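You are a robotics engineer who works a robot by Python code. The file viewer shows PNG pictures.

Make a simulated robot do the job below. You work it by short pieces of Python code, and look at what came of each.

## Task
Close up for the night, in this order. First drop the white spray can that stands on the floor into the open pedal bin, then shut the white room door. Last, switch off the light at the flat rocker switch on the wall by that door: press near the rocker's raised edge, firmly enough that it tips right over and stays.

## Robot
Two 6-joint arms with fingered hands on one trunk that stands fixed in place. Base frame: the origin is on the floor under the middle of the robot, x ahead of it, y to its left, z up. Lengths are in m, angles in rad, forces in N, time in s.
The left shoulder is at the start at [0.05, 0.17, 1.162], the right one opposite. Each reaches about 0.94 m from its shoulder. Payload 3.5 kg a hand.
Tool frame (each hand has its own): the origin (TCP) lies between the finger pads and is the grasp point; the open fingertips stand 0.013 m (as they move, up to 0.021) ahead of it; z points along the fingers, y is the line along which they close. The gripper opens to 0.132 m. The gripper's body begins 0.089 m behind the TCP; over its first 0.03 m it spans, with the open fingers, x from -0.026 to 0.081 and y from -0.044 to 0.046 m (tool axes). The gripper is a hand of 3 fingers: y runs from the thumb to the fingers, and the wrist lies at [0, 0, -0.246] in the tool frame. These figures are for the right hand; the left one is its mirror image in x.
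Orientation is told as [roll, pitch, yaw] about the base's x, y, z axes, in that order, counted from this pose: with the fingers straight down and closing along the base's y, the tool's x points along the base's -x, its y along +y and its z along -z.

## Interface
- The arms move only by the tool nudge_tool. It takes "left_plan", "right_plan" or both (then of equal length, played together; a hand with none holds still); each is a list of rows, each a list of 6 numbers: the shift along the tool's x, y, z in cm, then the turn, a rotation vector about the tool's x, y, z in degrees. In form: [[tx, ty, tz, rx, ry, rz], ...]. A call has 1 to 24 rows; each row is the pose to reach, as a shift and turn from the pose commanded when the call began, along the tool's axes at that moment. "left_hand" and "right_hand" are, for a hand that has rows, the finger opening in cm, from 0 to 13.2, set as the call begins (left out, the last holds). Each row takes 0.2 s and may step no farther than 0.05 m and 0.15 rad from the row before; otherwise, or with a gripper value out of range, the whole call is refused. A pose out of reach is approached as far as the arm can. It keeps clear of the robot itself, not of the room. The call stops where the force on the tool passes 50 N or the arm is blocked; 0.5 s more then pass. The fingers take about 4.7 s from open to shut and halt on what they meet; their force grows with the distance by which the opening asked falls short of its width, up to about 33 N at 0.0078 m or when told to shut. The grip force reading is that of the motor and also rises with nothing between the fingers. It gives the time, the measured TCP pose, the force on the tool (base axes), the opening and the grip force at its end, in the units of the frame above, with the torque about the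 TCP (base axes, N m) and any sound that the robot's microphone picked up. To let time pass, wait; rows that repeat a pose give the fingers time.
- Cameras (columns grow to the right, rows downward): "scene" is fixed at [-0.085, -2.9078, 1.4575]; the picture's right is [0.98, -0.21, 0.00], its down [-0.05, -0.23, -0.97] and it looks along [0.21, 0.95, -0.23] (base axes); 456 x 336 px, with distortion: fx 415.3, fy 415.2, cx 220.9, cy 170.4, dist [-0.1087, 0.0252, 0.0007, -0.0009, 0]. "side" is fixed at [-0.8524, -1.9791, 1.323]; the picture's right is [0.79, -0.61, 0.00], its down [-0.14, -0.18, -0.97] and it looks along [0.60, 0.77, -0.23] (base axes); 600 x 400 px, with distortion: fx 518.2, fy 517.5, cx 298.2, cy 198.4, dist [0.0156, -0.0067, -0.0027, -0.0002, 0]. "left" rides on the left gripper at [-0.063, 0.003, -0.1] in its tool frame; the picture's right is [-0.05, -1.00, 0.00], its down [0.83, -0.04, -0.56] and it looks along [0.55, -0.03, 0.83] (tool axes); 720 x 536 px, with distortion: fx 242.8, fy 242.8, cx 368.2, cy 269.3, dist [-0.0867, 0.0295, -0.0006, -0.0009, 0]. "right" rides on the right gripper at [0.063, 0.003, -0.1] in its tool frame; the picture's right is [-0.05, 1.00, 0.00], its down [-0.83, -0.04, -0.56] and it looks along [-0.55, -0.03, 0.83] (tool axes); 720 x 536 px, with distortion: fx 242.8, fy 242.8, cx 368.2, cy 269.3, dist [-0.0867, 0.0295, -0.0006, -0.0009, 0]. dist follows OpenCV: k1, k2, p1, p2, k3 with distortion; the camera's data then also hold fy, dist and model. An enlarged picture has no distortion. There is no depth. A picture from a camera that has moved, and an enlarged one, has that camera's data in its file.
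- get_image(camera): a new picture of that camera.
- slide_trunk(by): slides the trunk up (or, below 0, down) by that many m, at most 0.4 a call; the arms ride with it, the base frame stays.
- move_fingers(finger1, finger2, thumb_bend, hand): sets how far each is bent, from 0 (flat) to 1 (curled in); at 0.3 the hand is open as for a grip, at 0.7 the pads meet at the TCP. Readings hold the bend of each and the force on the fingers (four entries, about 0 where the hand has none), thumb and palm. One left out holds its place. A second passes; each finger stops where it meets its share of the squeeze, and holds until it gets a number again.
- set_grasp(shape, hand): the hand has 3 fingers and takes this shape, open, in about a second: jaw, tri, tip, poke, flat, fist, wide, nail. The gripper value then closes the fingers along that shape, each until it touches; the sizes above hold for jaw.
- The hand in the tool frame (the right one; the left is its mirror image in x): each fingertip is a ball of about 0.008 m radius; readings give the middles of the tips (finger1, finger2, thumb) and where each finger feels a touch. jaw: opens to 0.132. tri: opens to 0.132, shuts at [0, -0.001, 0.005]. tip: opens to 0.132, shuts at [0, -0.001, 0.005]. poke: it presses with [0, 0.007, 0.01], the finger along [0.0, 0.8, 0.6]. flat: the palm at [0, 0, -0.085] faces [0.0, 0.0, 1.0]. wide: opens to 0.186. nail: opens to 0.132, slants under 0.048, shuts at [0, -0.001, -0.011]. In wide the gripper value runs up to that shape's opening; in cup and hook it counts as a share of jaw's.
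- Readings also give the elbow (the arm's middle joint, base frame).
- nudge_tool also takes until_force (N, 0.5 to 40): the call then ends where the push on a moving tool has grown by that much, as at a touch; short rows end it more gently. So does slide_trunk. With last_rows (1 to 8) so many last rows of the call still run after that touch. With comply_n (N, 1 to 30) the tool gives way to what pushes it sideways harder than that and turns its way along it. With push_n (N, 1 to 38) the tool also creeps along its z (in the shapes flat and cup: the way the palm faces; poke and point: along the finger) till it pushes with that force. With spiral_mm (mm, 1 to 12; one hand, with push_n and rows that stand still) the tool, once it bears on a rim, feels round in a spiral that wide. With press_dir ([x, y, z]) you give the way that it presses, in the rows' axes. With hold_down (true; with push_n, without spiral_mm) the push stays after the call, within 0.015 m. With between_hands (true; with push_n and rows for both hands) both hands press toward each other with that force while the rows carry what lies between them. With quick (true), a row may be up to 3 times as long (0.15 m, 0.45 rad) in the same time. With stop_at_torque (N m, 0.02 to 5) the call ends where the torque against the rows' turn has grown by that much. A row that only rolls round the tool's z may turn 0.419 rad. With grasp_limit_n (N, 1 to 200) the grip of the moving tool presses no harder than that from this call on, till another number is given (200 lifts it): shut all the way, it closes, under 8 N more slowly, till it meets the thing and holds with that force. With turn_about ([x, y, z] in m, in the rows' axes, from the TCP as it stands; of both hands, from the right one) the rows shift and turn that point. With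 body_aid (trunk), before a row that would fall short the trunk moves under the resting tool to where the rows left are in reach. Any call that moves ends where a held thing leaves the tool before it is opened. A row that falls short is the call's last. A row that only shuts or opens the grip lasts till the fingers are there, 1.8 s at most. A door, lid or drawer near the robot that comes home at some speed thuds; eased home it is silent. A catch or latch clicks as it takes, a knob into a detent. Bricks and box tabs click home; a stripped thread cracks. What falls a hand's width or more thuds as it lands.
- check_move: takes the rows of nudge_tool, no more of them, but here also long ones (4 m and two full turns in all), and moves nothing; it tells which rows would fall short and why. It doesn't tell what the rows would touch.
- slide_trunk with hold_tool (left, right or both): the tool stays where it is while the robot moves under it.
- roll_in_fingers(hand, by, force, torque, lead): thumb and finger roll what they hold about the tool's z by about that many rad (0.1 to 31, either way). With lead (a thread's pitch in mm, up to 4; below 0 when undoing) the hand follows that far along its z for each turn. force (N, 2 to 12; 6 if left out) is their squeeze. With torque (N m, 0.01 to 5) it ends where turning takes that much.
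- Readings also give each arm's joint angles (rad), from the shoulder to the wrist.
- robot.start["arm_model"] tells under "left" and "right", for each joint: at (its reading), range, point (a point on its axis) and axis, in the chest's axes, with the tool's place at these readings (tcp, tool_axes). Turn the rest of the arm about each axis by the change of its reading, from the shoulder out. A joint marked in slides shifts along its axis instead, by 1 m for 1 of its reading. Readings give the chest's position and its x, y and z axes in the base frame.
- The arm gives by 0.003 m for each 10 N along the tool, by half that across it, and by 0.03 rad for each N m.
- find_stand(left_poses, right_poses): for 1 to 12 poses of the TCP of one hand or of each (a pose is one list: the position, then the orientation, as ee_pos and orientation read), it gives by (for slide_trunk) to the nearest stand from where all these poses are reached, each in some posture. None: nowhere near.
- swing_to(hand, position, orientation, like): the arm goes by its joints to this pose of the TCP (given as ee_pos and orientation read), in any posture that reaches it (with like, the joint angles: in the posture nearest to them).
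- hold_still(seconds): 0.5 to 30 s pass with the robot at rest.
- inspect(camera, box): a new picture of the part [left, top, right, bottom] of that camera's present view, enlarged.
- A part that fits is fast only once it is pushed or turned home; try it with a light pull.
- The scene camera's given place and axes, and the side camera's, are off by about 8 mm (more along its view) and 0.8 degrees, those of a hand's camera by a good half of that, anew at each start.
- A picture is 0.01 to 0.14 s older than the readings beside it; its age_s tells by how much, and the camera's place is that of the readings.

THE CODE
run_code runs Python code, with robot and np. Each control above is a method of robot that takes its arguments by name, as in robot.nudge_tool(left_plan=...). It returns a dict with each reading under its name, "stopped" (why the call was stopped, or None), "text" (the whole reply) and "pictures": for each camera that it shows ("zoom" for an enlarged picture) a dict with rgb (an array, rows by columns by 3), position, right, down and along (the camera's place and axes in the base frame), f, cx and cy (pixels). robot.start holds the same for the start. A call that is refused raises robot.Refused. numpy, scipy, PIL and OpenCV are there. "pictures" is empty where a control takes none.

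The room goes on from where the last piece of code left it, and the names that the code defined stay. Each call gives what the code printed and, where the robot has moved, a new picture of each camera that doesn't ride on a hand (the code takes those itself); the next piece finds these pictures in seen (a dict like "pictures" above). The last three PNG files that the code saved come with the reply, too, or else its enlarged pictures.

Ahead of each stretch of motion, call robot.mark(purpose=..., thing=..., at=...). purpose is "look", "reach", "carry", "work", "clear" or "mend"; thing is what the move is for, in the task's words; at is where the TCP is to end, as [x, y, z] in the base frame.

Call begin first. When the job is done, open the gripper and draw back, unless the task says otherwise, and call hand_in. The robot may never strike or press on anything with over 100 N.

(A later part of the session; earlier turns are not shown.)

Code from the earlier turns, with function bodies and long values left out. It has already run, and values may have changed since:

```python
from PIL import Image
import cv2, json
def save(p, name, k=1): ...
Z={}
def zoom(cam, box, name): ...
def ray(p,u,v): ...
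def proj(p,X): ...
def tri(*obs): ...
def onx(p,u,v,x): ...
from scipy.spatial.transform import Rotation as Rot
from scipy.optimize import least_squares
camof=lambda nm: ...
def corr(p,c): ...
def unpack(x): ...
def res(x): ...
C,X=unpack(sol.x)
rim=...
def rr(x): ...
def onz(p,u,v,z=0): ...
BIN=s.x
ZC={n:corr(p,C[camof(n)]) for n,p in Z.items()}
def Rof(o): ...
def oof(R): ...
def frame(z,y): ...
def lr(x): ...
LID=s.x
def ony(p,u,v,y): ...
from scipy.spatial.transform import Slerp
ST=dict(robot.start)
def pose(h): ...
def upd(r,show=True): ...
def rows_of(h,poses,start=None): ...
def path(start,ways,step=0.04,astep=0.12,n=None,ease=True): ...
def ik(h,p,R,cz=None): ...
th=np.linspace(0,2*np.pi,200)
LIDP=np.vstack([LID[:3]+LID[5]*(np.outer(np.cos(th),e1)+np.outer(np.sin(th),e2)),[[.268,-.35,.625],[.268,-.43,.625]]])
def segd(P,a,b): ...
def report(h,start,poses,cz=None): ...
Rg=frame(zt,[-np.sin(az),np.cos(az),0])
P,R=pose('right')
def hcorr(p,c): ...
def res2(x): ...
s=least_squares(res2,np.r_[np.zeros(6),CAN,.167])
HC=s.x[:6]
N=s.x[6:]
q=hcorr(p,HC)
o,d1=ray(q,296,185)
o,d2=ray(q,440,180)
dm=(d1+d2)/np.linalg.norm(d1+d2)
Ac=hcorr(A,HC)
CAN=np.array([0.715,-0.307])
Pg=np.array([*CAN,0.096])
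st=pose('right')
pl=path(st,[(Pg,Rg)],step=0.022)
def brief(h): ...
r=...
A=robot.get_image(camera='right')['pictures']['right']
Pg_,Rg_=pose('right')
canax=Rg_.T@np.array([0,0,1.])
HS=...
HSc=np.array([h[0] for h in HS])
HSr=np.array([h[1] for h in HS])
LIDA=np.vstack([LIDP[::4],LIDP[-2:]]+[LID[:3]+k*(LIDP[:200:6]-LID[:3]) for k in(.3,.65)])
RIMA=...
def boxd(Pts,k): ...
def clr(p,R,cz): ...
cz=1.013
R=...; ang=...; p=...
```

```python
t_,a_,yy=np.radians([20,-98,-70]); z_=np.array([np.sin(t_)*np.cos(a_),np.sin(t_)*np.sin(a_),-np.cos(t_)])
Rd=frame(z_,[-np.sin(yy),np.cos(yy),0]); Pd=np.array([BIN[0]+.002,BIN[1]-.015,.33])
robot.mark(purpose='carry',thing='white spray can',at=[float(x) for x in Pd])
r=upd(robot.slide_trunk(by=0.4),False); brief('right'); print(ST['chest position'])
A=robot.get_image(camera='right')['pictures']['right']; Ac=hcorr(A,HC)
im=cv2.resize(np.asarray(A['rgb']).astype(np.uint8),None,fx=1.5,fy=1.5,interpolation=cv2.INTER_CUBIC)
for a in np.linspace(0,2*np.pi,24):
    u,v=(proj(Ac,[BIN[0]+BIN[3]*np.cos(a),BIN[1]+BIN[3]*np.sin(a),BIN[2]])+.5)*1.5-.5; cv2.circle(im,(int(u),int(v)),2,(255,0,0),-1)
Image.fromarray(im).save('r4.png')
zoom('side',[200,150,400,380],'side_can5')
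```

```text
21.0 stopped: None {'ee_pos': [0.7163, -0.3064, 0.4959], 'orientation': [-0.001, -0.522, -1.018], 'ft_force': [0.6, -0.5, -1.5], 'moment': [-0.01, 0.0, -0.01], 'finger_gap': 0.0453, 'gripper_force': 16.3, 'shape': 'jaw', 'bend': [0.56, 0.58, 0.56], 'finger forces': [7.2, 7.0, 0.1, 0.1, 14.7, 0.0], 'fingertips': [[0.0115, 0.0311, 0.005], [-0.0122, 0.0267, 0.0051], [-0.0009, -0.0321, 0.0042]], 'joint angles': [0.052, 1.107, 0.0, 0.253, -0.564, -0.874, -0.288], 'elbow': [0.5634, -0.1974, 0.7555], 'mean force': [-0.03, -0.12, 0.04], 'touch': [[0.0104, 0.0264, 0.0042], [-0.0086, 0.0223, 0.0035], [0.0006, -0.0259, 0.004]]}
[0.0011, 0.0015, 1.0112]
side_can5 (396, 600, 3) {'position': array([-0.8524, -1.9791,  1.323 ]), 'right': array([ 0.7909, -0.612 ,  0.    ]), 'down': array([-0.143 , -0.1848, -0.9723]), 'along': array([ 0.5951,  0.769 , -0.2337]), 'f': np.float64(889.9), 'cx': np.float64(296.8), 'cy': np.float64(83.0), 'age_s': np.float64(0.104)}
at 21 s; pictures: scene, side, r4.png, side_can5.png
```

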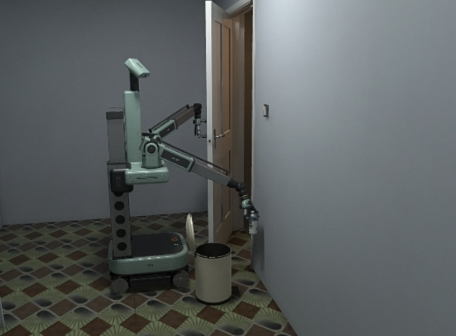

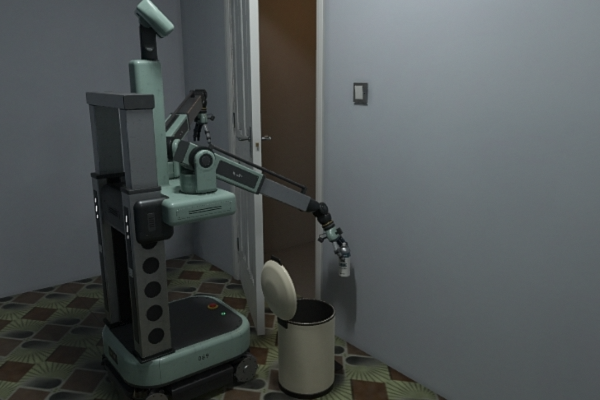

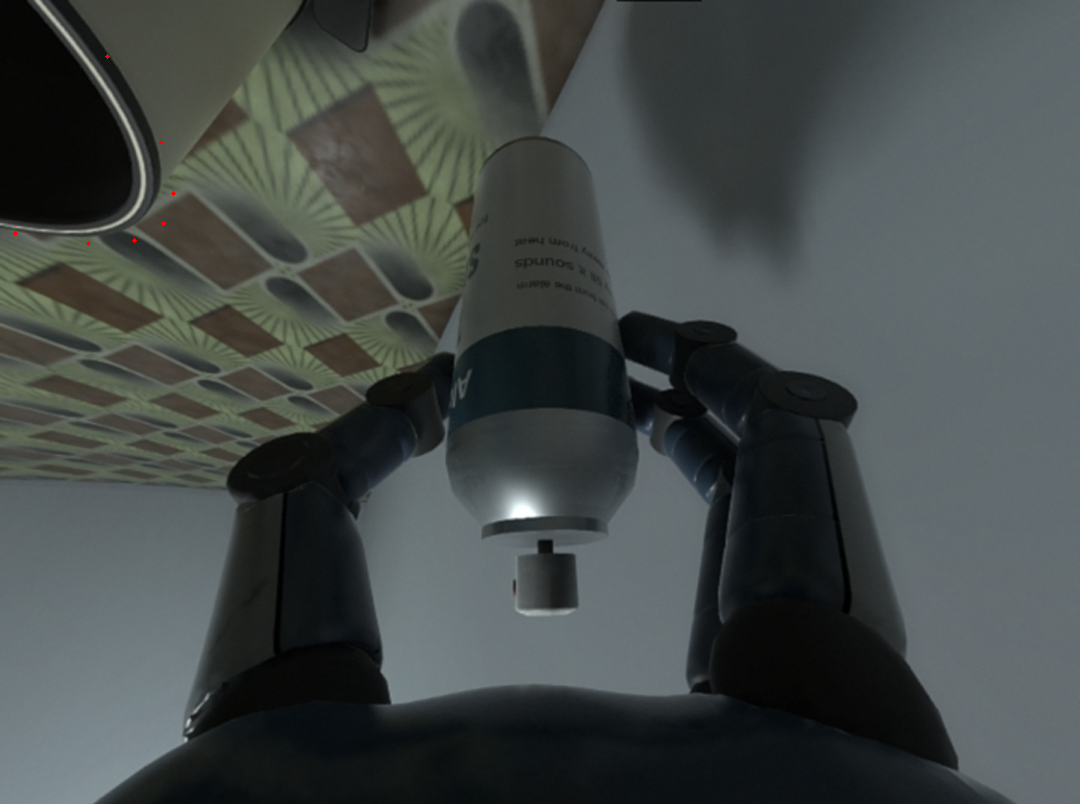

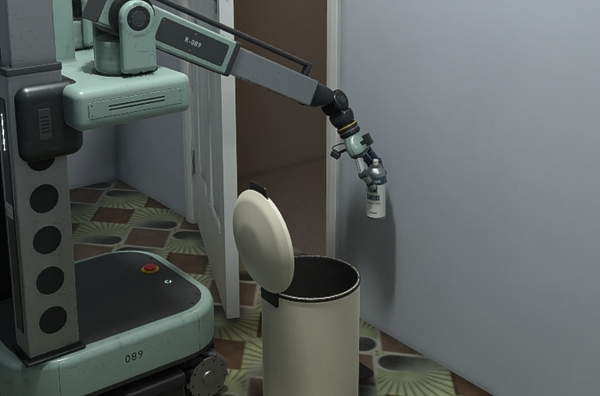

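```python
ZC['r_can']=hcorr(Z['r_can'],HC); ZC['r_4']=Ac
rim2=rim+[('r_4',u/1.5,v/1.5) for u,v in [(35,0),(85,55),(125,120),(143,180),(130,215),(90,231),(40,230),(0,221)]]
def rr(x): return [np.hypot(*(onz(ZC[n],u,v,x[2])[:2]-x[:2]))-x[3] for n,u,v in rim2]
s=least_squares(rr,BIN); print(np.round(s.x,4),np.round(s.fun,3)); BIN2=s.x
def rr(x): return [np.hypot(*(onz(ZC[n],u,v,x[2])[:2]-x[:2]))-x[3] for n,u,v in rim2 if n[0]=='r']
s=least_squares(rr,BIN); print(np.round(s.x,4),np.round(s.fun,3))
RIMA=np.vstack([np.c_[BIN2[0]+rr_*np.cos(th[::3]),BIN2[1]+rr_*np.sin(th[::3]),np.full(len(th[::3]),z)] for rr_,z in((.112,.348),(.127,.348),(.112,.31),(.112,.27),(.112,.23),(.112,.19))])
Pd=np.array([BIN2[0]+.003,BIN2[1]-.015,.335])
st=pose('right')
Rm=Slerp([0,1],Rot.from_matrix([st[1],Rd]))(.85).as_matrix()
pl=path(st,[(np.array([.465,-.405,.485]),Rm),(Pd+[0,0,.095],Rd),(Pd,Rd)],step=0.03)
for p,R in pl:
    c,k=clr(p,R,1.011); print(np.round(p,3),np.round(c,3),round(k['r'],3),np.round(np.degrees([k['yaw'],k['pit'],k['bend'],k['roll']])))
rows=rows_of('right',pl); print(robot.check_move(right_plan=rows)['text'])
```

```text
[ 0.4139 -0.4026  0.346   0.1196] [ 0.004  0.004  0.003  0.002  0.008  0.005  0.002  0.005 -0.001 -0.009
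  0.003 -0.002  0.001  0.005  0.005  0.004  0.003  0.003  0.    -0.005
 -0.004 -0.007 -0.008 -0.007 -0.005 -0.004 -0.005]
[ 0.4115 -0.4004  0.3478  0.1198] [ 0.001  0.007  0.008  0.007  0.004  0.002 -0.002 -0.002 -0.001 -0.003
 -0.004 -0.004 -0.003 -0.003 -0.004]
[ 0.7   -0.314  0.496] [0.208 0.322 0.154] 0.661 [ -4. -27.  50. -32.]
[ 0.667 -0.328  0.496] [0.2   0.292 0.12 ] 0.639 [ -5. -28.  50. -31.]
[ 0.637 -0.341  0.495] [0.192 0.263 0.09 ] 0.619 [ -7. -29.  50. -30.]
[ 0.608 -0.353  0.495] [0.185 0.236 0.064] 0.601 [ -9. -29.  51. -29.]
[ 0.58  -0.365  0.494] [0.178 0.209 0.045] 0.585 [-11. -30.  51. -28.]
[ 0.553 -0.375  0.492] [0.171 0.184 0.034] 0.57 [-13. -31.  51. -28.]
[ 0.528 -0.384  0.491] [0.165 0.161 0.033] 0.557 [-15. -32.  51. -27.]
[ 0.504 -0.393  0.489] [0.159 0.138 0.039] 0.546 [-16. -33.  51. -26.]
[ 0.481 -0.4    0.487] [0.151 0.117 0.052] 0.536 [-18. -33.  52. -26.]
[ 0.459 -0.407  0.483] [0.14  0.096 0.069] 0.528 [-20. -34.  52. -25.]
[ 0.434 -0.413  0.464] [0.116 0.071 0.084] 0.525 [-22. -37.  49. -26.]
[ 0.418 -0.417  0.437] [0.092 0.054 0.069] 0.535 [-23. -40.  48. -27.]
[ 0.417 -0.418  0.411] [0.077 0.049 0.064] 0.553 [-23. -42.  46. -27.]
[ 0.417 -0.418  0.382] [0.064 0.049 0.048] 0.572 [-23. -44.  44. -28.]
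[ 0.417 -0.418  0.351] [0.052 0.043 0.036] 0.594 [-23. -46.  42. -29.]
[ 0.417 -0.418  0.335] [0.046 0.043 0.03 ] 0.606 [-23. -47.  41. -30.]
right hand would fall short: row 11, 12, 13, 14, 15, 16 (row 11: the arm would meet the robot's body; short by 0.019 m and 0.017 rad; the last pose is in reach with the trunk moved by -0.2 m; with body_aid the robot looks for a place from which the rows are in reach)
right fingertips at the last pose, as now bent (base frame): [[0.441, -0.4, 0.322], [0.445, -0.423, 0.33], [0.386, -0.429, 0.336]]
at 21 s; pictures: scene, side
```

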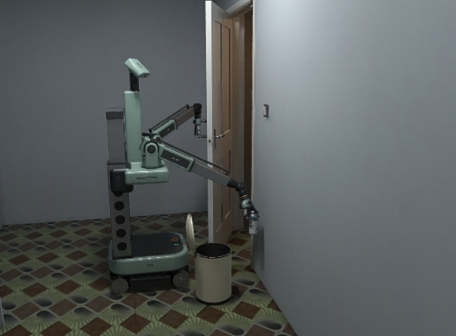

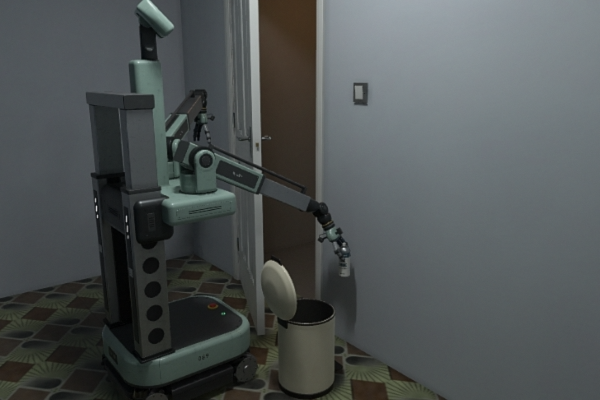

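```python
for zt_ in (.39,.37,.35):
    best=[]; cz=1.011-(.495-zt_)
    for tl in (15,20,25,30):
        for azz in (-75,-90,-105,-120):
            for yy in (-58,-75,-90):
                for dx in (0,.015,.03):
                    for dy in (-.015,0,.015):
                        t_,a_=np.radians([tl,azz]); z_=np.array([np.sin(t_)*np.cos(a_),np.sin(t_)*np.sin(a_),-np.cos(t_)])
                        R=frame(z_,[-np.sin(np.radians(yy)),np.cos(np.radians(yy)),0]); p=np.array([BIN2[0]+dx,BIN2[1]+dy,zt_])
                        c,k=clr(p,R,cz)
                        if k['pit']<np.radians(-34.2): continue
                        ang=Rot.from_matrix(Rg_.T@R).magnitude(); ct=np.degrees(np.arccos((R@canax)[2]))
                        best.append((round(float(c.min()-.01*ang-.0004*ct),4),tl,azz,yy,dx,dy,np.round(c,3).tolist(),round(ang,2),round(ct),round(float(np.degrees(k['pit'])),1)))
    best.sort(reverse=True); print(zt_,*best[:4],sep='\n')
```

```text
0.39
(0.039, 25, -120, -90, 0, 0, [0.069, 0.051, 0.054], 0.69, 13, -33.8)
(0.0388, 15, -105, -58, 0, -0.015, [0.051, 0.053, 0.055], 0.39, 22, -33.4)
(0.0372, 25, -120, -90, 0, 0.015, [0.075, 0.051, 0.049], 0.69, 13, -34.0)
(0.037, 15, -105, -58, 0, 0, [0.056, 0.05, 0.05], 0.39, 22, -33.8)
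0.37
(0.0326, 15, -105, -58, 0, 0, [0.045, 0.047, 0.045], 0.39, 22, -33.8)
(0.0318, 15, -120, -75, 0, 0, [0.048, 0.046, 0.046], 0.51, 21, -32.8)
(0.0314, 20, -120, -75, 0, -0.015, [0.049, 0.049, 0.045], 0.52, 20, -32.9)
(0.0311, 20, -120, -90, 0, 0, [0.054, 0.046, 0.044], 0.67, 15, -33.2)
0.35
(0.0241, 15, -105, -90, 0, 0, [0.037, 0.039, 0.038], 0.64, 16, -33.8)
(0.0224, 15, -105, -75, 0, 0, [0.037, 0.038, 0.034], 0.46, 18, -33.8)
(0.0209, 15, -90, -58, 0.015, -0.015, [0.032, 0.058, 0.032], 0.33, 18, -33.5)
(0.0206, 15, -105, -90, 0, 0.015, [0.041, 0.039, 0.033], 0.64, 16, -34.2)
at 21 s; pictures: none, as the robot has not moved
```

```python
t_,a_,yy=np.radians([16,-112,-78]); z_=np.array([np.sin(t_)*np.cos(a_),np.sin(t_)*np.sin(a_),-np.cos(t_)])
Rd=frame(z_,[-np.sin(yy),np.cos(yy),0]); Pa=np.array([BIN2[0]+.002,BIN2[1]-.002,.497]); Pd=Pa-[0,0,.13]
st=pose('right')
pl=path(st,[(Pa,Rd)],step=0.032)
for p,R in pl:
    c,k=clr(p,R,1.011); print(np.round(p,3),np.round(c,3),round(k['r'],3),np.round(np.degrees([k['yaw'],k['pit'],k['bend'],k['roll']]),1))
for d in (.04,.08,.13): print(np.round(clr(Pa-[0,0,d],Rd,1.011-d)[0],3))
rows=rows_of('right',pl); ck=robot.check_move(right_plan=rows)['text']; print(ck)
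if ck.startswith('every row'):
    robot.mark(purpose='carry',thing='white spray can',at=[float(x) for x in Pd])
    r=upd(robot.nudge_tool(right_plan=rows),False); brief('right')
    A=robot.get_image(camera='right')['pictures']['right']; Ac=hcorr(A,HC)
    im=cv2.resize(np.asarray(A['rgb']).astype(np.uint8),None,fx=1.5,fy=1.5,interpolation=cv2.INTER_CUBIC)
    for a in np.linspace(0,2*np.pi,24):
        u,v=(proj(Ac,[BIN2[0]+BIN2[3]*np.cos(a),BIN2[1]+BIN2[3]*np.sin(a),BIN2[2]])+.5)*1.5-.5
        if abs(u)<3000 and abs(v)<3000: cv2.circle(im,(int(u),int(v)),2,(255,0,0),-1)
    Image.fromarray(im).save('r5.png')
    zoom('side',[200,150,400,380],'side_can6'); zoom('scene',[150,150,270,290],'scene_can6')
```

```text
[ 0.701 -0.311  0.496] [0.209 0.323 0.156] 0.664 [ -3.6 -26.9  50.6 -31.6]
[ 0.671 -0.321  0.496] [0.203 0.295 0.126] 0.644 [ -4.9 -27.4  51.6 -29.9]
[ 0.641 -0.331  0.496] [0.197 0.266 0.097] 0.626 [ -6.4 -27.9  52.6 -28.4]
[ 0.611 -0.341  0.496] [0.191 0.239 0.071] 0.607 [ -8.1 -28.5  53.4 -26.9]
[ 0.581 -0.351  0.496] [0.184 0.211 0.051] 0.59 [ -9.9 -29.1  54.2 -25.4]
[ 0.551 -0.36   0.497] [0.177 0.183 0.04 ] 0.573 [-11.9 -29.8  55.  -24. ]
[ 0.521 -0.37   0.497] [0.17  0.155 0.04 ] 0.557 [-14.1 -30.5  55.7 -22.7]
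[ 0.491 -0.38   0.497] [0.164 0.127 0.049] 0.542 [-16.6 -31.2  56.3 -21.5]
[ 0.461 -0.39   0.497] [0.158 0.1   0.067] 0.528 [-19.2 -31.9  57.  -20.4]
[ 0.431 -0.4    0.497] [0.146 0.073 0.083] 0.515 [-22.1 -32.7  57.6 -19.4]
[ 0.416 -0.405  0.497] [0.141 0.06  0.083] 0.508 [-23.6 -33.1  57.9 -19. ]
[0.108 0.057 0.063]
[0.078 0.051 0.057]
[0.047 0.044 0.044]
every row is in reach
right fingertips at the last pose, as now bent (base frame): [[0.442, -0.39, 0.485], [0.443, -0.413, 0.491], [0.383, -0.412, 0.498]]
23.7 stopped: None {'ee_pos': [0.4148, -0.4047, 0.4967], 'orientation': [-0.157, -0.237, -1.358], 'ft_force': [-0.7, 0.0, -1.4], 'moment': [0.03, 0.0, -0.02], 'finger_gap': 0.0452, 'gripper_force': 16.1, 'shape': 'jaw', 'bend': [0.56, 0.58, 0.56], 'finger forces': [7.2, 7.0, 0.1, 0.1, 14.5, 0.1], 'fingertips': [[0.0115, 0.0311, 0.005], [-0.0122, 0.0267, 0.0051], [-0.0009, -0.0321, 0.0042]], 'joint angles': [0.414, 0.991, 0.0, 0.087, -0.337, -1.007, -0.426], 'elbow': [0.3648, -0.3081, 0.7865], 'mean force': [-0.03, -0.12, 0.04], 'touch': [[0.0114, 0.0257, 0.0051], [-0.0086, 0.0214, 0.0041], [0.0007, -0.0262, 0.0044]]}
side_can6 (396, 600, 3) {'position': array([-0.8524, -1.9791,  1.323 ]), 'right': array([ 0.7909, -0.612 ,  0.    ]), 'down': array([-0.143 , -0.1848, -0.9723]), 'along': array([ 0.5951,  0.769 , -0.2337]), 'f': np.float64(889.9), 'cx': np.float64(296.8), 'cy': np.float64(83.0), 'age_s': np.float64(0.104)}
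scene_can6 (334, 456, 3) {'position': array([-0.085 , -2.9078,  1.4575]), 'right': array([ 0.9773, -0.212 ,  0.    ]), 'down': array([-0.0495, -0.2284, -0.9723]), 'along': array([ 0.2061,  0.9502, -0.2337]), 'f': np.float64(980.3), 'cx': np.float64(253.8), 'cy': np.float64(48.2), 'age_s': np.float64(0.118)}
at 24 s; pictures: scene, side, r5.png, side_can6.png, scene_can6.png
```

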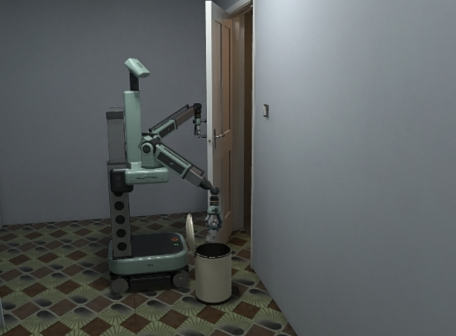

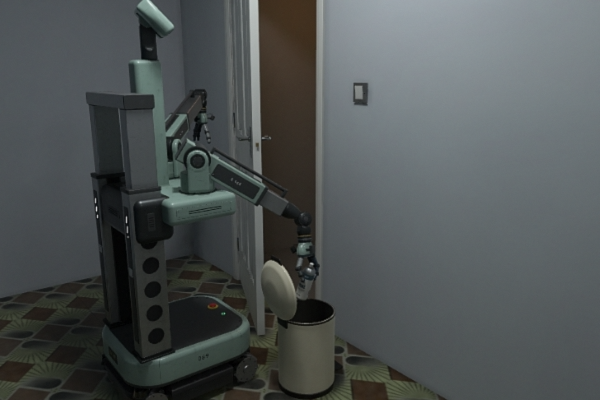

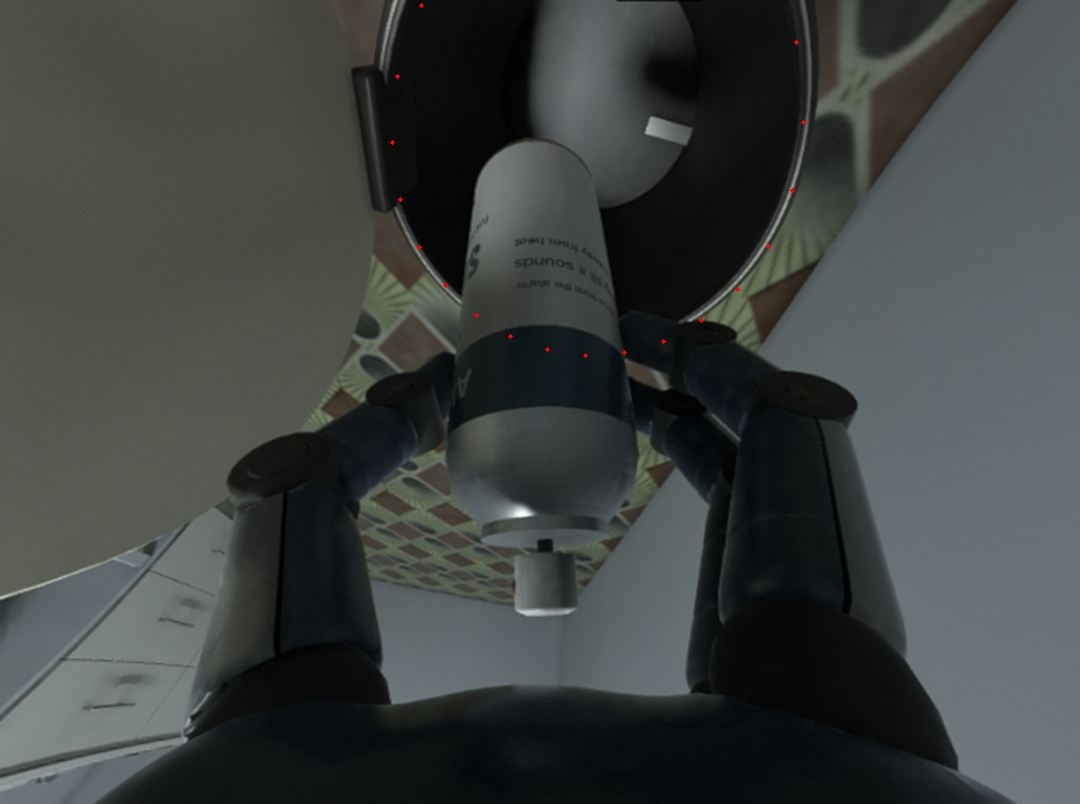

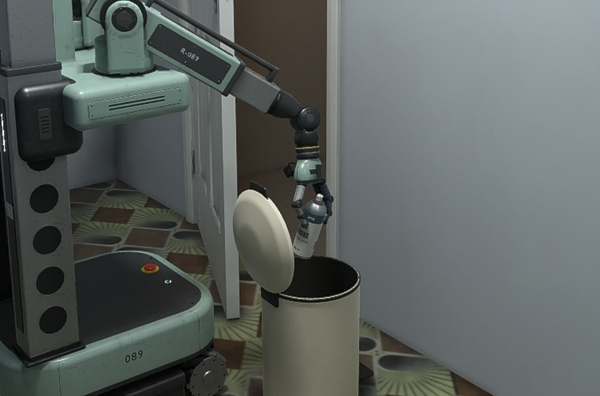

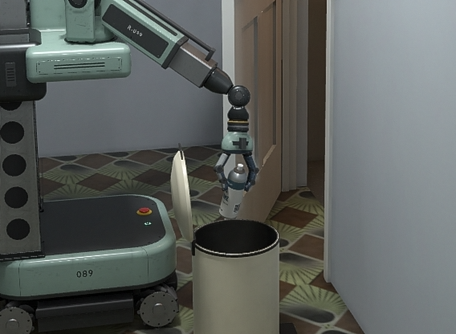

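```python
robot.mark(purpose='carry',thing='white spray can',at=[0.415,-0.405,0.372])
r=upd(robot.slide_trunk(by=-0.125),False); brief('right')
if not r['stopped']:
    robot.mark(purpose='clear',thing='white spray can',at=[0.415,-0.405,0.372])
    r=upd(robot.nudge_tool(right_plan=[[0]*6],right_hand=8.0,grasp_limit_n=200))
A=robot.get_image(camera='right')['pictures']['right']; save(A,'r6.png',1.5)
zoom('side',[200,150,400,380],'side_can7')
B=robot.get_image(camera='left')['pictures']['left']; save(B,'l2.png',1.5)
```

```text
25.8 stopped: None {'ee_pos': [0.414, -0.4034, 0.3731], 'orientation': [-0.157, -0.237, -1.358], 'ft_force': [-0.4, 0.6, -2.2], 'moment': [-0.01, -0.02, 0.0], 'finger_gap': 0.0452, 'gripper_force': 15.8, 'shape': 'jaw', 'bend': [0.56, 0.58, 0.56], 'finger forces': [7.3, 7.1, 0.1, 0.0, 14.5, 0.0], 'fingertips': [[0.0115, 0.0311, 0.005], [-0.0122, 0.0267, 0.0051], [-0.0009, -0.0321, 0.0042]], 'joint angles': [0.414, 0.995, 0.0, 0.087, -0.335, -1.012, -0.424], 'elbow': [0.364, -0.3084, 0.6662], 'mean force': [-0.03, -0.12, 0.04], 'touch': [[0.0106, 0.0258, 0.0043], [-0.0098, 0.0213, 0.004], [0.0005, -0.0253, 0.0033]]}
clock: 26.9
left_ee_pos: [0.4913, 0.624, 0.843]
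left_orientation: [-0.002, -0.001, 0.0]
left_ft_force: [-0.6, 0.6, 0.5]
left_mean force: [0.05, -0.08, 0.21]
left_moment: [-0.03, 0.0, 0.0]
left_finger_gap: 0.1319
left_gripper_force: 0.0
left_shape: jaw
left_bend: [0.3, 0.3, 0.3]
left_finger forces: [0.0, 0.0, 0.0, 0.0, 0.0, 0.0]
left_fingertips: [[-0.0118, 0.074, 0.0048], [0.0122, 0.0733, 0.0053], [0.0, -0.0747, 0.0043]]
left_joint angles: [0.801, 1.881, 0.0, 0.244, 0.0, -1.883, 0.77]
left_elbow: [0.4231, 0.5563, 1.0611]
right_ee_pos: [0.4142, -0.4034, 0.3727]
right_orientation: [-0.157, -0.238, -1.359]
right_ft_force: [0.5, -0.5, -0.2]
right_mean force: [0.21, -0.09, -0.36]
right_moment: [0.01, 0.02, -0.03]
right_finger_gap: 0.0784
right_gripper_force: 0.2
right_shape: jaw
right_bend: [0.46, 0.46, 0.46]
right_finger forces: [0.1, 0.0, 0.0, 0.0, 0.0, 0.0]
right_fingertips: [[0.0114, 0.0479, 0.0045], [-0.0116, 0.0466, 0.0042], [-0.0002, -0.049, 0.0038]]
right_joint angles: [0.414, 0.995, 0.0, 0.087, -0.335, -1.012, -0.424]
right_elbow: [0.364, -0.3084, 0.6662]
right joints allow a turn about the tool's z of: [3.316, -2.443]
trunk travel left (down, up): [-0.372, 0.338]
chest position: [0.0002, 0.0, 0.8872]
chest axes: [[1.0, 0.0, 0.0], [0.0, 1.0, -0.0003], [0.0, 0.0003, 1.0]]
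heard: thud
side_can7 (396, 600, 3) {'position': array([-0.8524, -1.9791,  1.323 ]), 'right': array([ 0.7909, -0.612 ,  0.    ]), 'down': array([-0.143 , -0.1848, -0.9723]), 'along': array([ 0.5951,  0.769 , -0.2337]), 'f': np.float64(889.9), 'cx': np.float64(296.8), 'cy': np.float64(83.0), 'age_s': np.float64(0.104)}
at 27 s; pictures: scene, side, r6.png, side_can7.png, l2.png
```

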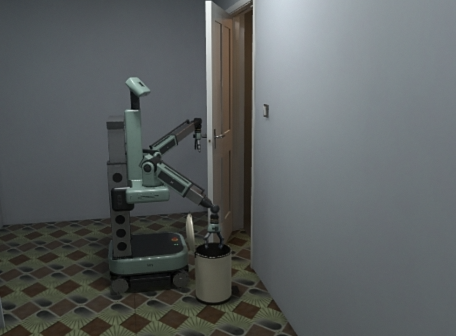

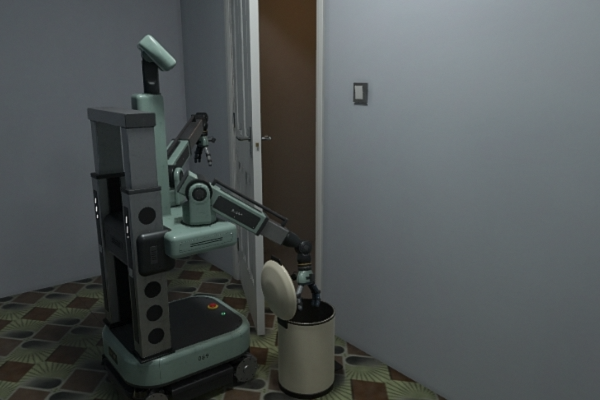

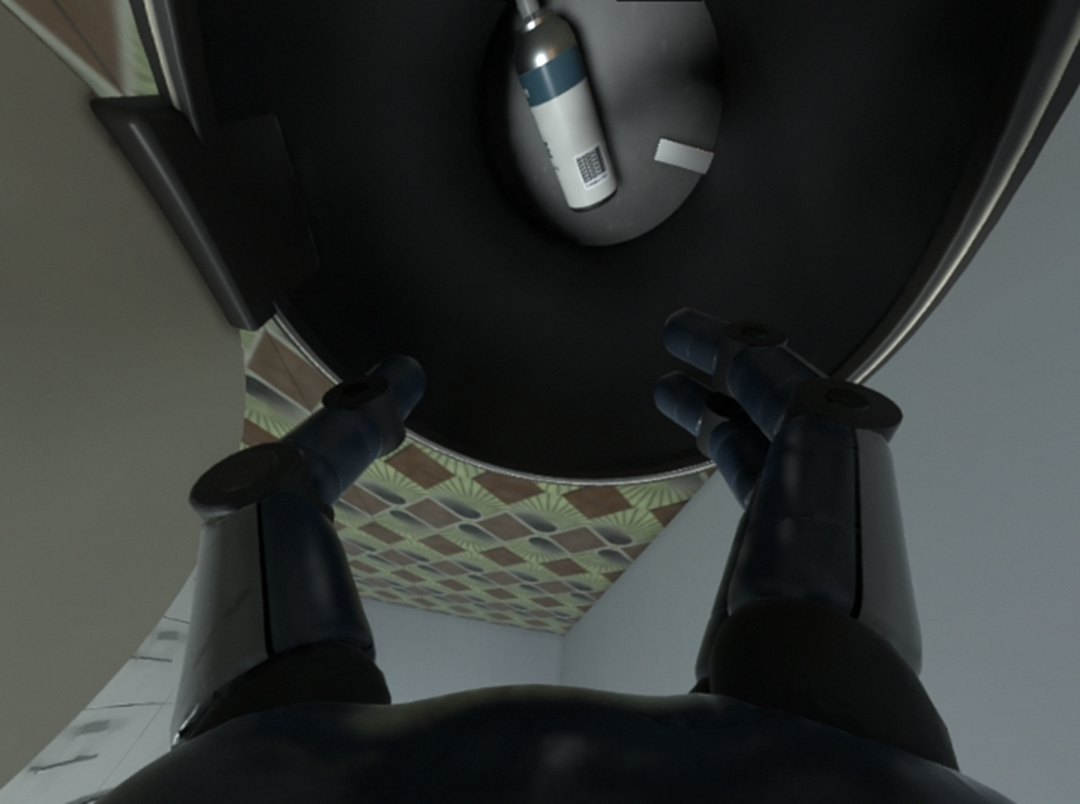

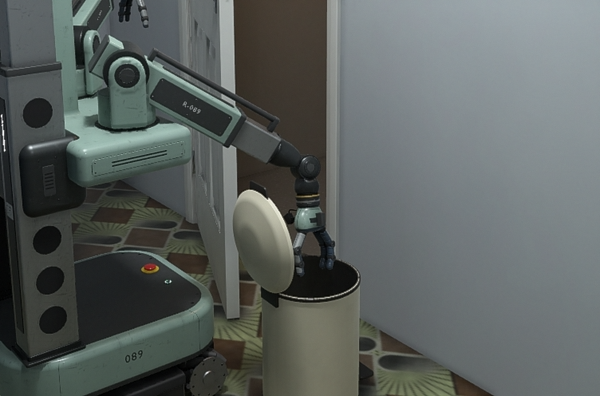

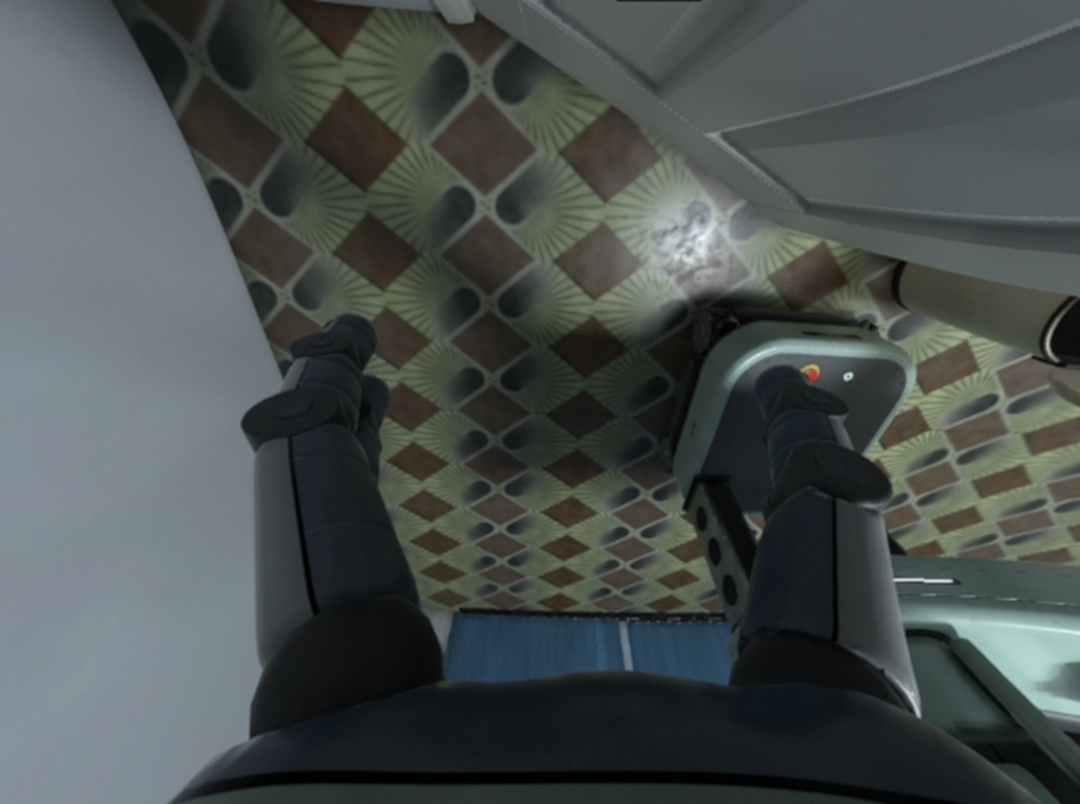

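```python
st=pose('right'); Pc=np.array([.50,-.385,.66])
pl=path(st,[(st[0]+[.012,0,.09],st[1]),(Pc,st[1])],step=0.04)
for p,R in pl:
    c,k=clr(p,R,.887); print(np.round(p,3),np.round(c,3),round(k['r'],3),np.round(np.degrees([k['yaw'],k['pit'],k['bend'],k['roll']]),1))
rows=rows_of('right',pl); ck=robot.check_move(right_plan=rows)['text']; print(ck)
if ck.startswith('every row'):
    robot.mark(purpose='clear',thing='pedal bin',at=[float(x) for x in Pc])
    r=upd(robot.nudge_tool(right_plan=rows),False); brief('right')
# door geometry
Bc=corr(B,C['left'])
bot=[onz(Bc,u/1.5,v/1.5,.01) for u,v in [(478,14),(560,71),(650,136),(720,190),(775,222)]]; print(np.round(bot,3))
HG=np.array([.797,.777]); E=np.array([.477,.075]); dW=np.linalg.norm(E-HG); dd=(E-HG)/dW; a0=np.arctan2(-dd[0],-dd[1]); print(dW,np.degrees(a0))
nn=np.array([-dd[1],dd[0],0]); print(nn)
def ondoor(p,u,v,off=0):
    o,d=ray(p,u,v); t=((np.r_[HG,0]+off*nn-o)@nn)/(d@nn); X=o+t*d; return np.round([(X[:2]-HG)@dd,X[2]],3)
q=corr(Z['scene_door3'],C['scene'])
for nm,uv in dict(upper_bot=(243,183),lower_top=(243,245),lower_top2=(201,279),plate_top=(196,181),plate_bot=(196,240),handle=(198,205)).items(): print(nm,ondoor(q,*uv,off=.038))
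```

```text
[ 0.416 -0.403  0.392] [0.049 0.047 0.053] 0.498 [-23.3 -31.4  59.6 -19. ]
[ 0.421 -0.403  0.429] [0.055 0.06  0.058] 0.483 [-23.1 -27.3  63.5 -18.3]
[ 0.427 -0.403  0.466] [0.072 0.066 0.069] 0.473 [-22.7 -23.   67.7 -17.6]
[ 0.435 -0.403  0.502] [0.095 0.08  0.088] 0.467 [-22.2 -18.5  72.1 -17.1]
[ 0.446 -0.4    0.538] [0.121 0.093 0.11 ] 0.465 [-21.5 -14.   76.7 -16.8]
[ 0.459 -0.397  0.574] [0.146 0.109 0.135] 0.469 [-20.5  -9.5  81.3 -16.5]
[ 0.474 -0.393  0.609] [0.17  0.131 0.163] 0.477 [-19.4  -5.1  85.8 -16.3]
[ 0.491 -0.388  0.643] [0.191 0.155 0.192] 0.49 [-18.2  -0.9  90.1 -16.3]
[ 0.5   -0.385  0.66 ] [0.2   0.168 0.207] 0.498 [-17.5   1.1  92.2 -16.3]
every row is in reach
right fingertips at the last pose, as now bent (base frame): [[0.543, -0.369, 0.645], [0.547, -0.392, 0.651], [0.451, -0.397, 0.663]]
29.4 stopped: None {'ee_pos': [0.4985, -0.3881, 0.6614], 'orientation': [-0.155, -0.238, -1.359], 'ft_force': [-0.3, -0.6, -0.1], 'moment': [0.03, -0.01, 0.0], 'finger_gap': 0.0785, 'gripper_force': 0.0, 'shape': 'jaw', 'bend': [0.46, 0.46, 0.46], 'finger forces': [0.0, 0.0, 0.0, 0.0, 0.1, 0.1], 'fingertips': [[0.0114, 0.0479, 0.0045], [-0.0116, 0.0466, 0.0042], [-0.0002, -0.049, 0.0038]], 'joint angles': [0.314, 1.592, 0.0, 0.079, -0.281, -1.607, -0.517], 'elbow': [0.4295, -0.2943, 0.8916], 'mean force': [0.21, -0.09, -0.36], 'touch': [[0.0106, 0.0258, 0.0043], [-0.0098, 0.0213, 0.004], [0.0005, -0.0253, 0.0033]]}
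[[0.794 0.778 0.01 ]
 [0.721 0.621 0.01 ]
 [0.625 0.423 0.01 ]
 [0.535 0.243 0.01 ]
 [0.479 0.09  0.01 ]]
0.7714946532543179 24.505417725637898
[ 0.90992205 -0.41477928  0.        ]
upper_bot [0.109 1.001]
lower_top [0.103 0.815]
lower_top2 [0.672 0.825]
plate_top [0.727 1.082]
plate_bot [0.728 0.935]
handle [0.705 1.019]
at 29 s; pictures: scene, side
```

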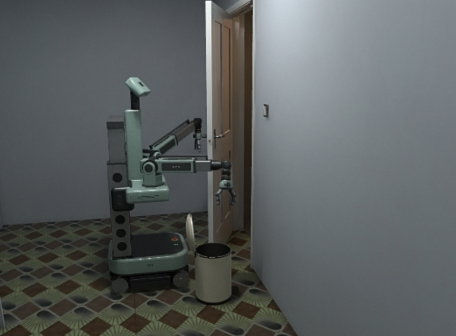

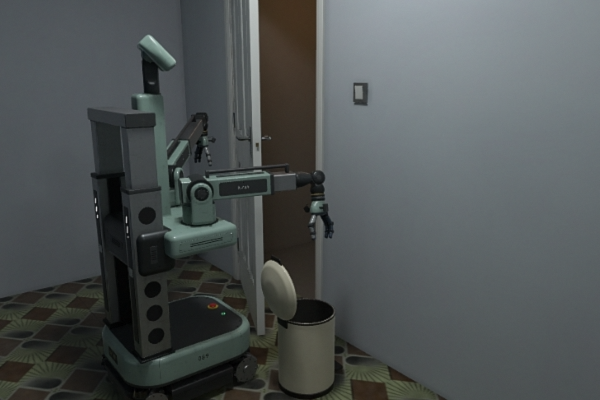

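```python
def doorpose(a,back=0.0,r=0.53,z=0.905):
    d=np.array([-np.sin(a),-np.cos(a),0]); n=np.array([np.cos(a),-np.sin(a),0])
    s=np.clip(a/a0,0,1); yaw=np.radians(-8-34*s); tl=np.radians(10+5*s)
    zz=np.array([np.cos(tl)*np.cos(yaw),np.cos(tl)*np.sin(yaw),-np.sin(tl)])
    return np.r_[HG,z]+r*d-back*n, frame(zz,[-np.sin(yaw),np.cos(yaw),0])
st=pose('left'); pre=doorpose(a0,0.04)
plL=path(st,[pre],step=.035,astep=.125)
report('left',st,plL+[doorpose(a0*k,0.005) for k in (1,.8,.6,.4,.2,0)])
print([round(float(-(p-np.r_[HG,0])@nn),3) for p,R in plL])
print([round(float(-(p+R@[-.07,0,-.1]-np.r_[HG,0])@nn),3) for p,R in plL])
print(robot.check_move(left_plan=rows_of('left',plL+[doorpose(a0*k,0.0) for k in (1,.8,.6,.4,.2,0)]))['text'])
```

```text
[0.493 0.611 0.845] W [0.481 0.616 1.091] r 0.653 yaw 46 pit 18 bend 107 roll -3 lid 0.609 rim 0.774 step 0.013 0.061
[0.498 0.585 0.851] W [0.46  0.601 1.093] r 0.629 yaw 47 pit 19 bend 106 roll -9 lid 0.609 rim 0.774 step 0.027 0.123
[0.502 0.559 0.856] W [0.44  0.587 1.092] r 0.607 yaw 47 pit 20 bend 104 roll -16 lid 0.609 rim 0.774 step 0.027 0.123
[0.506 0.533 0.861] W [0.422 0.574 1.089] r 0.585 yaw 48 pit 20 bend 103 roll -22 lid 0.609 rim 0.774 step 0.027 0.123
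[0.51  0.507 0.866] W [0.406 0.562 1.082] r 0.564 yaw 48 pit 20 bend 101 roll -28 lid 0.609 rim 0.774 step 0.027 0.123
[0.514 0.481 0.871] W [0.391 0.55  1.073] r 0.544 yaw 48 pit 20 bend 99 roll -35 lid 0.609 rim 0.774 step 0.027 0.123
[0.518 0.455 0.877] W [0.379 0.538 1.061] r 0.524 yaw 48 pit 19 bend 98 roll -41 lid 0.609 rim 0.774 step 0.027 0.123
[0.522 0.429 0.882] W [0.37  0.527 1.048] r 0.506 yaw 48 pit 19 bend 96 roll -47 lid 0.609 rim 0.774 step 0.027 0.123
[0.526 0.403 0.887] W [0.363 0.515 1.032] r 0.488 yaw 48 pit 17 bend 94 roll -53 lid 0.609 rim 0.774 step 0.027 0.123
[0.53  0.376 0.892] W [0.36  0.503 1.016] r 0.473 yaw 47 pit 16 bend 93 roll -59 lid 0.609 rim 0.774 step 0.027 0.123
[0.535 0.35  0.897] W [0.359 0.491 0.997] r 0.459 yaw 46 pit 14 bend 91 roll -65 lid 0.609 rim 0.774 step 0.027 0.123
[0.539 0.324 0.902] W [0.362 0.477 0.978] r 0.447 yaw 45 pit 12 bend 90 roll -72 lid 0.609 rim 0.774 step 0.027 0.123
[0.541 0.311 0.905] W [0.364 0.47  0.969] r 0.442 yaw 44 pit 11 bend 89 roll -75 lid 0.609 rim 0.774 step 0.013 0.061
[0.573 0.297 0.905] W [0.396 0.456 0.969] r 0.456 yaw 40 pit 10 bend 85 roll -74 lid 0.609 rim 0.774 step 0.035 0.000
[0.614 0.279 0.905] W [0.419 0.417 0.965] r 0.451 yaw 34 pit 10 bend 73 roll -72 lid 0.609 rim 0.774 step 0.045 0.120
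[0.658 0.266 0.905] W [0.447 0.38  0.96 ] r 0.454 yaw 28 pit 9 bend 60 roll -69 lid 0.609 rim 0.774 step 0.045 0.120
[0.702 0.256 0.905] W [0.478 0.344 0.956] r 0.467 yaw 22 pit 8 bend 48 roll -65 lid 0.609 rim 0.773 step 0.045 0.120
[0.747 0.249 0.905] W [0.513 0.311 0.952] r 0.488 yaw 17 pit 8 bend 37 roll -60 lid 0.607 rim 0.769 step 0.045 0.120
[0.792 0.247 0.905] W [0.552 0.281 0.948] r 0.517 yaw 13 pit 7 bend 26 roll -51 lid 0.602 rim 0.762 step 0.045 0.120
[0.207, 0.193, 0.178, 0.164, 0.149, 0.135, 0.12, 0.105, 0.091, 0.076, 0.062, 0.047, 0.04]
[0.149, 0.145, 0.141, 0.139, 0.137, 0.135, 0.133, 0.131, 0.128, 0.125, 0.122, 0.117, 0.115]
every row is in reach
left fingertips at the last pose, as now bent (base frame): [[0.814, 0.319, 0.917], [0.809, 0.32, 0.893], [0.79, 0.172, 0.905]]
at 29 s; pictures: scene, side
```

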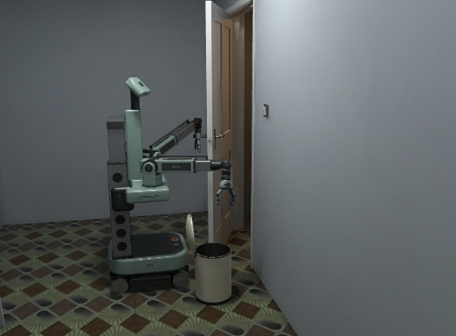

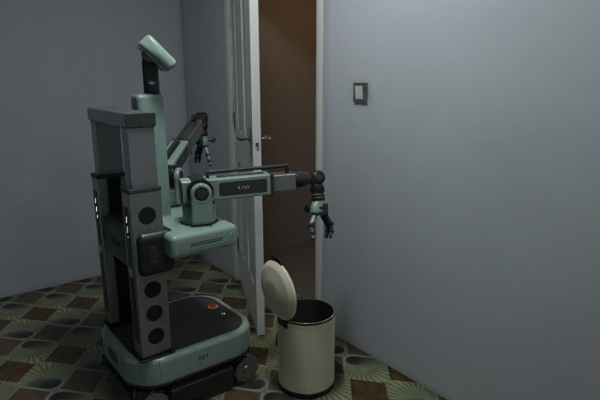

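```python
robot.mark(purpose='reach',thing='white room door',at=[float(x) for x in doorpose(a0,0.005)[0]])
r=upd(robot.set_grasp(shape='fist',hand='left'),False); brief('left')
r=upd(robot.nudge_tool(left_plan=rows_of('left',plL)),False); brief('left')
B=robot.get_image(camera='left')['pictures']['left']; save(B,'l3.png',1.5)
zoom('side',[170,100,330,230],'side_door4'); zoom('scene',[150,100,270,200],'scene_door4')
```

```text
31.0 stopped: None {'ee_pos': [0.4914, 0.624, 0.8429], 'orientation': [-0.002, -0.001, 0.0], 'ft_force': [-0.3, -0.9, 0.7], 'moment': [-0.02, 0.01, 0.01], 'finger_gap': 0.0, 'gripper_force': 0.1, 'shape': 'fist', 'bend': [1.0, 1.0, 0.87], 'finger forces': [0.0, 0.1, 0.0, 0.1, 0.0, 0.0], 'fingertips': [[-0.0121, -0.0325, -0.0763], [0.0123, -0.0343, -0.0746], [0.0001, 0.0082, -0.0064]], 'joint angles': [0.801, 1.881, 0.0, 0.244, 0.0, -1.883, 0.77], 'elbow': [0.4231, 0.5563, 1.0611], 'mean force': [0.05, -0.08, 0.21]}
34.2 stopped: None {'ee_pos': [0.5396, 0.3112, 0.9051], 'orientation': [0.001, -1.307, -0.733], 'ft_force': [0.1, 0.6, 0.6], 'moment': [-0.02, 0.02, -0.02], 'finger_gap': 0.0, 'gripper_force': 0.1, 'shape': 'fist', 'bend': [1.0, 1.0, 0.73], 'finger forces': [0.0, 0.1, 0.0, 0.0, 0.0, 0.0], 'fingertips': [[-0.0116, -0.0327, -0.0793], [0.0117, -0.0332, -0.0799], [0.0, 0.003, -0.0145]], 'joint angles': [0.764, 1.759, 0.0, 0.021, 1.299, -1.548, 0.201], 'elbow': [0.2922, 0.4054, 0.9499], 'mean force': [0.05, -0.08, 0.21]}
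side_door4 (396, 600, 3) {'position': array([-0.8524, -1.9791,  1.323 ]), 'right': array([ 0.7909, -0.612 ,  0.    ]), 'down': array([-0.143 , -0.1848, -0.9723]), 'along': array([ 0.5951,  0.769 , -0.2337]), 'f': np.float64(1577.5), 'cx': np.float64(446.5), 'cy': np.float64(299.2), 'age_s': np.float64(0.123)}
scene_door4 (334, 456, 3) {'position': array([-0.085 , -2.9078,  1.4575]), 'right': array([ 0.9773, -0.212 ,  0.    ]), 'down': array([-0.0495, -0.2284, -0.9723]), 'along': array([ 0.2061,  0.9502, -0.2337]), 'f': np.float64(1378.8), 'cx': np.float64(264.4), 'cy': np.float64(235.2), 'age_s': np.float64(0.103)}
at 34 s; pictures: scene, side, l3.png, side_door4.png, scene_door4.png
```

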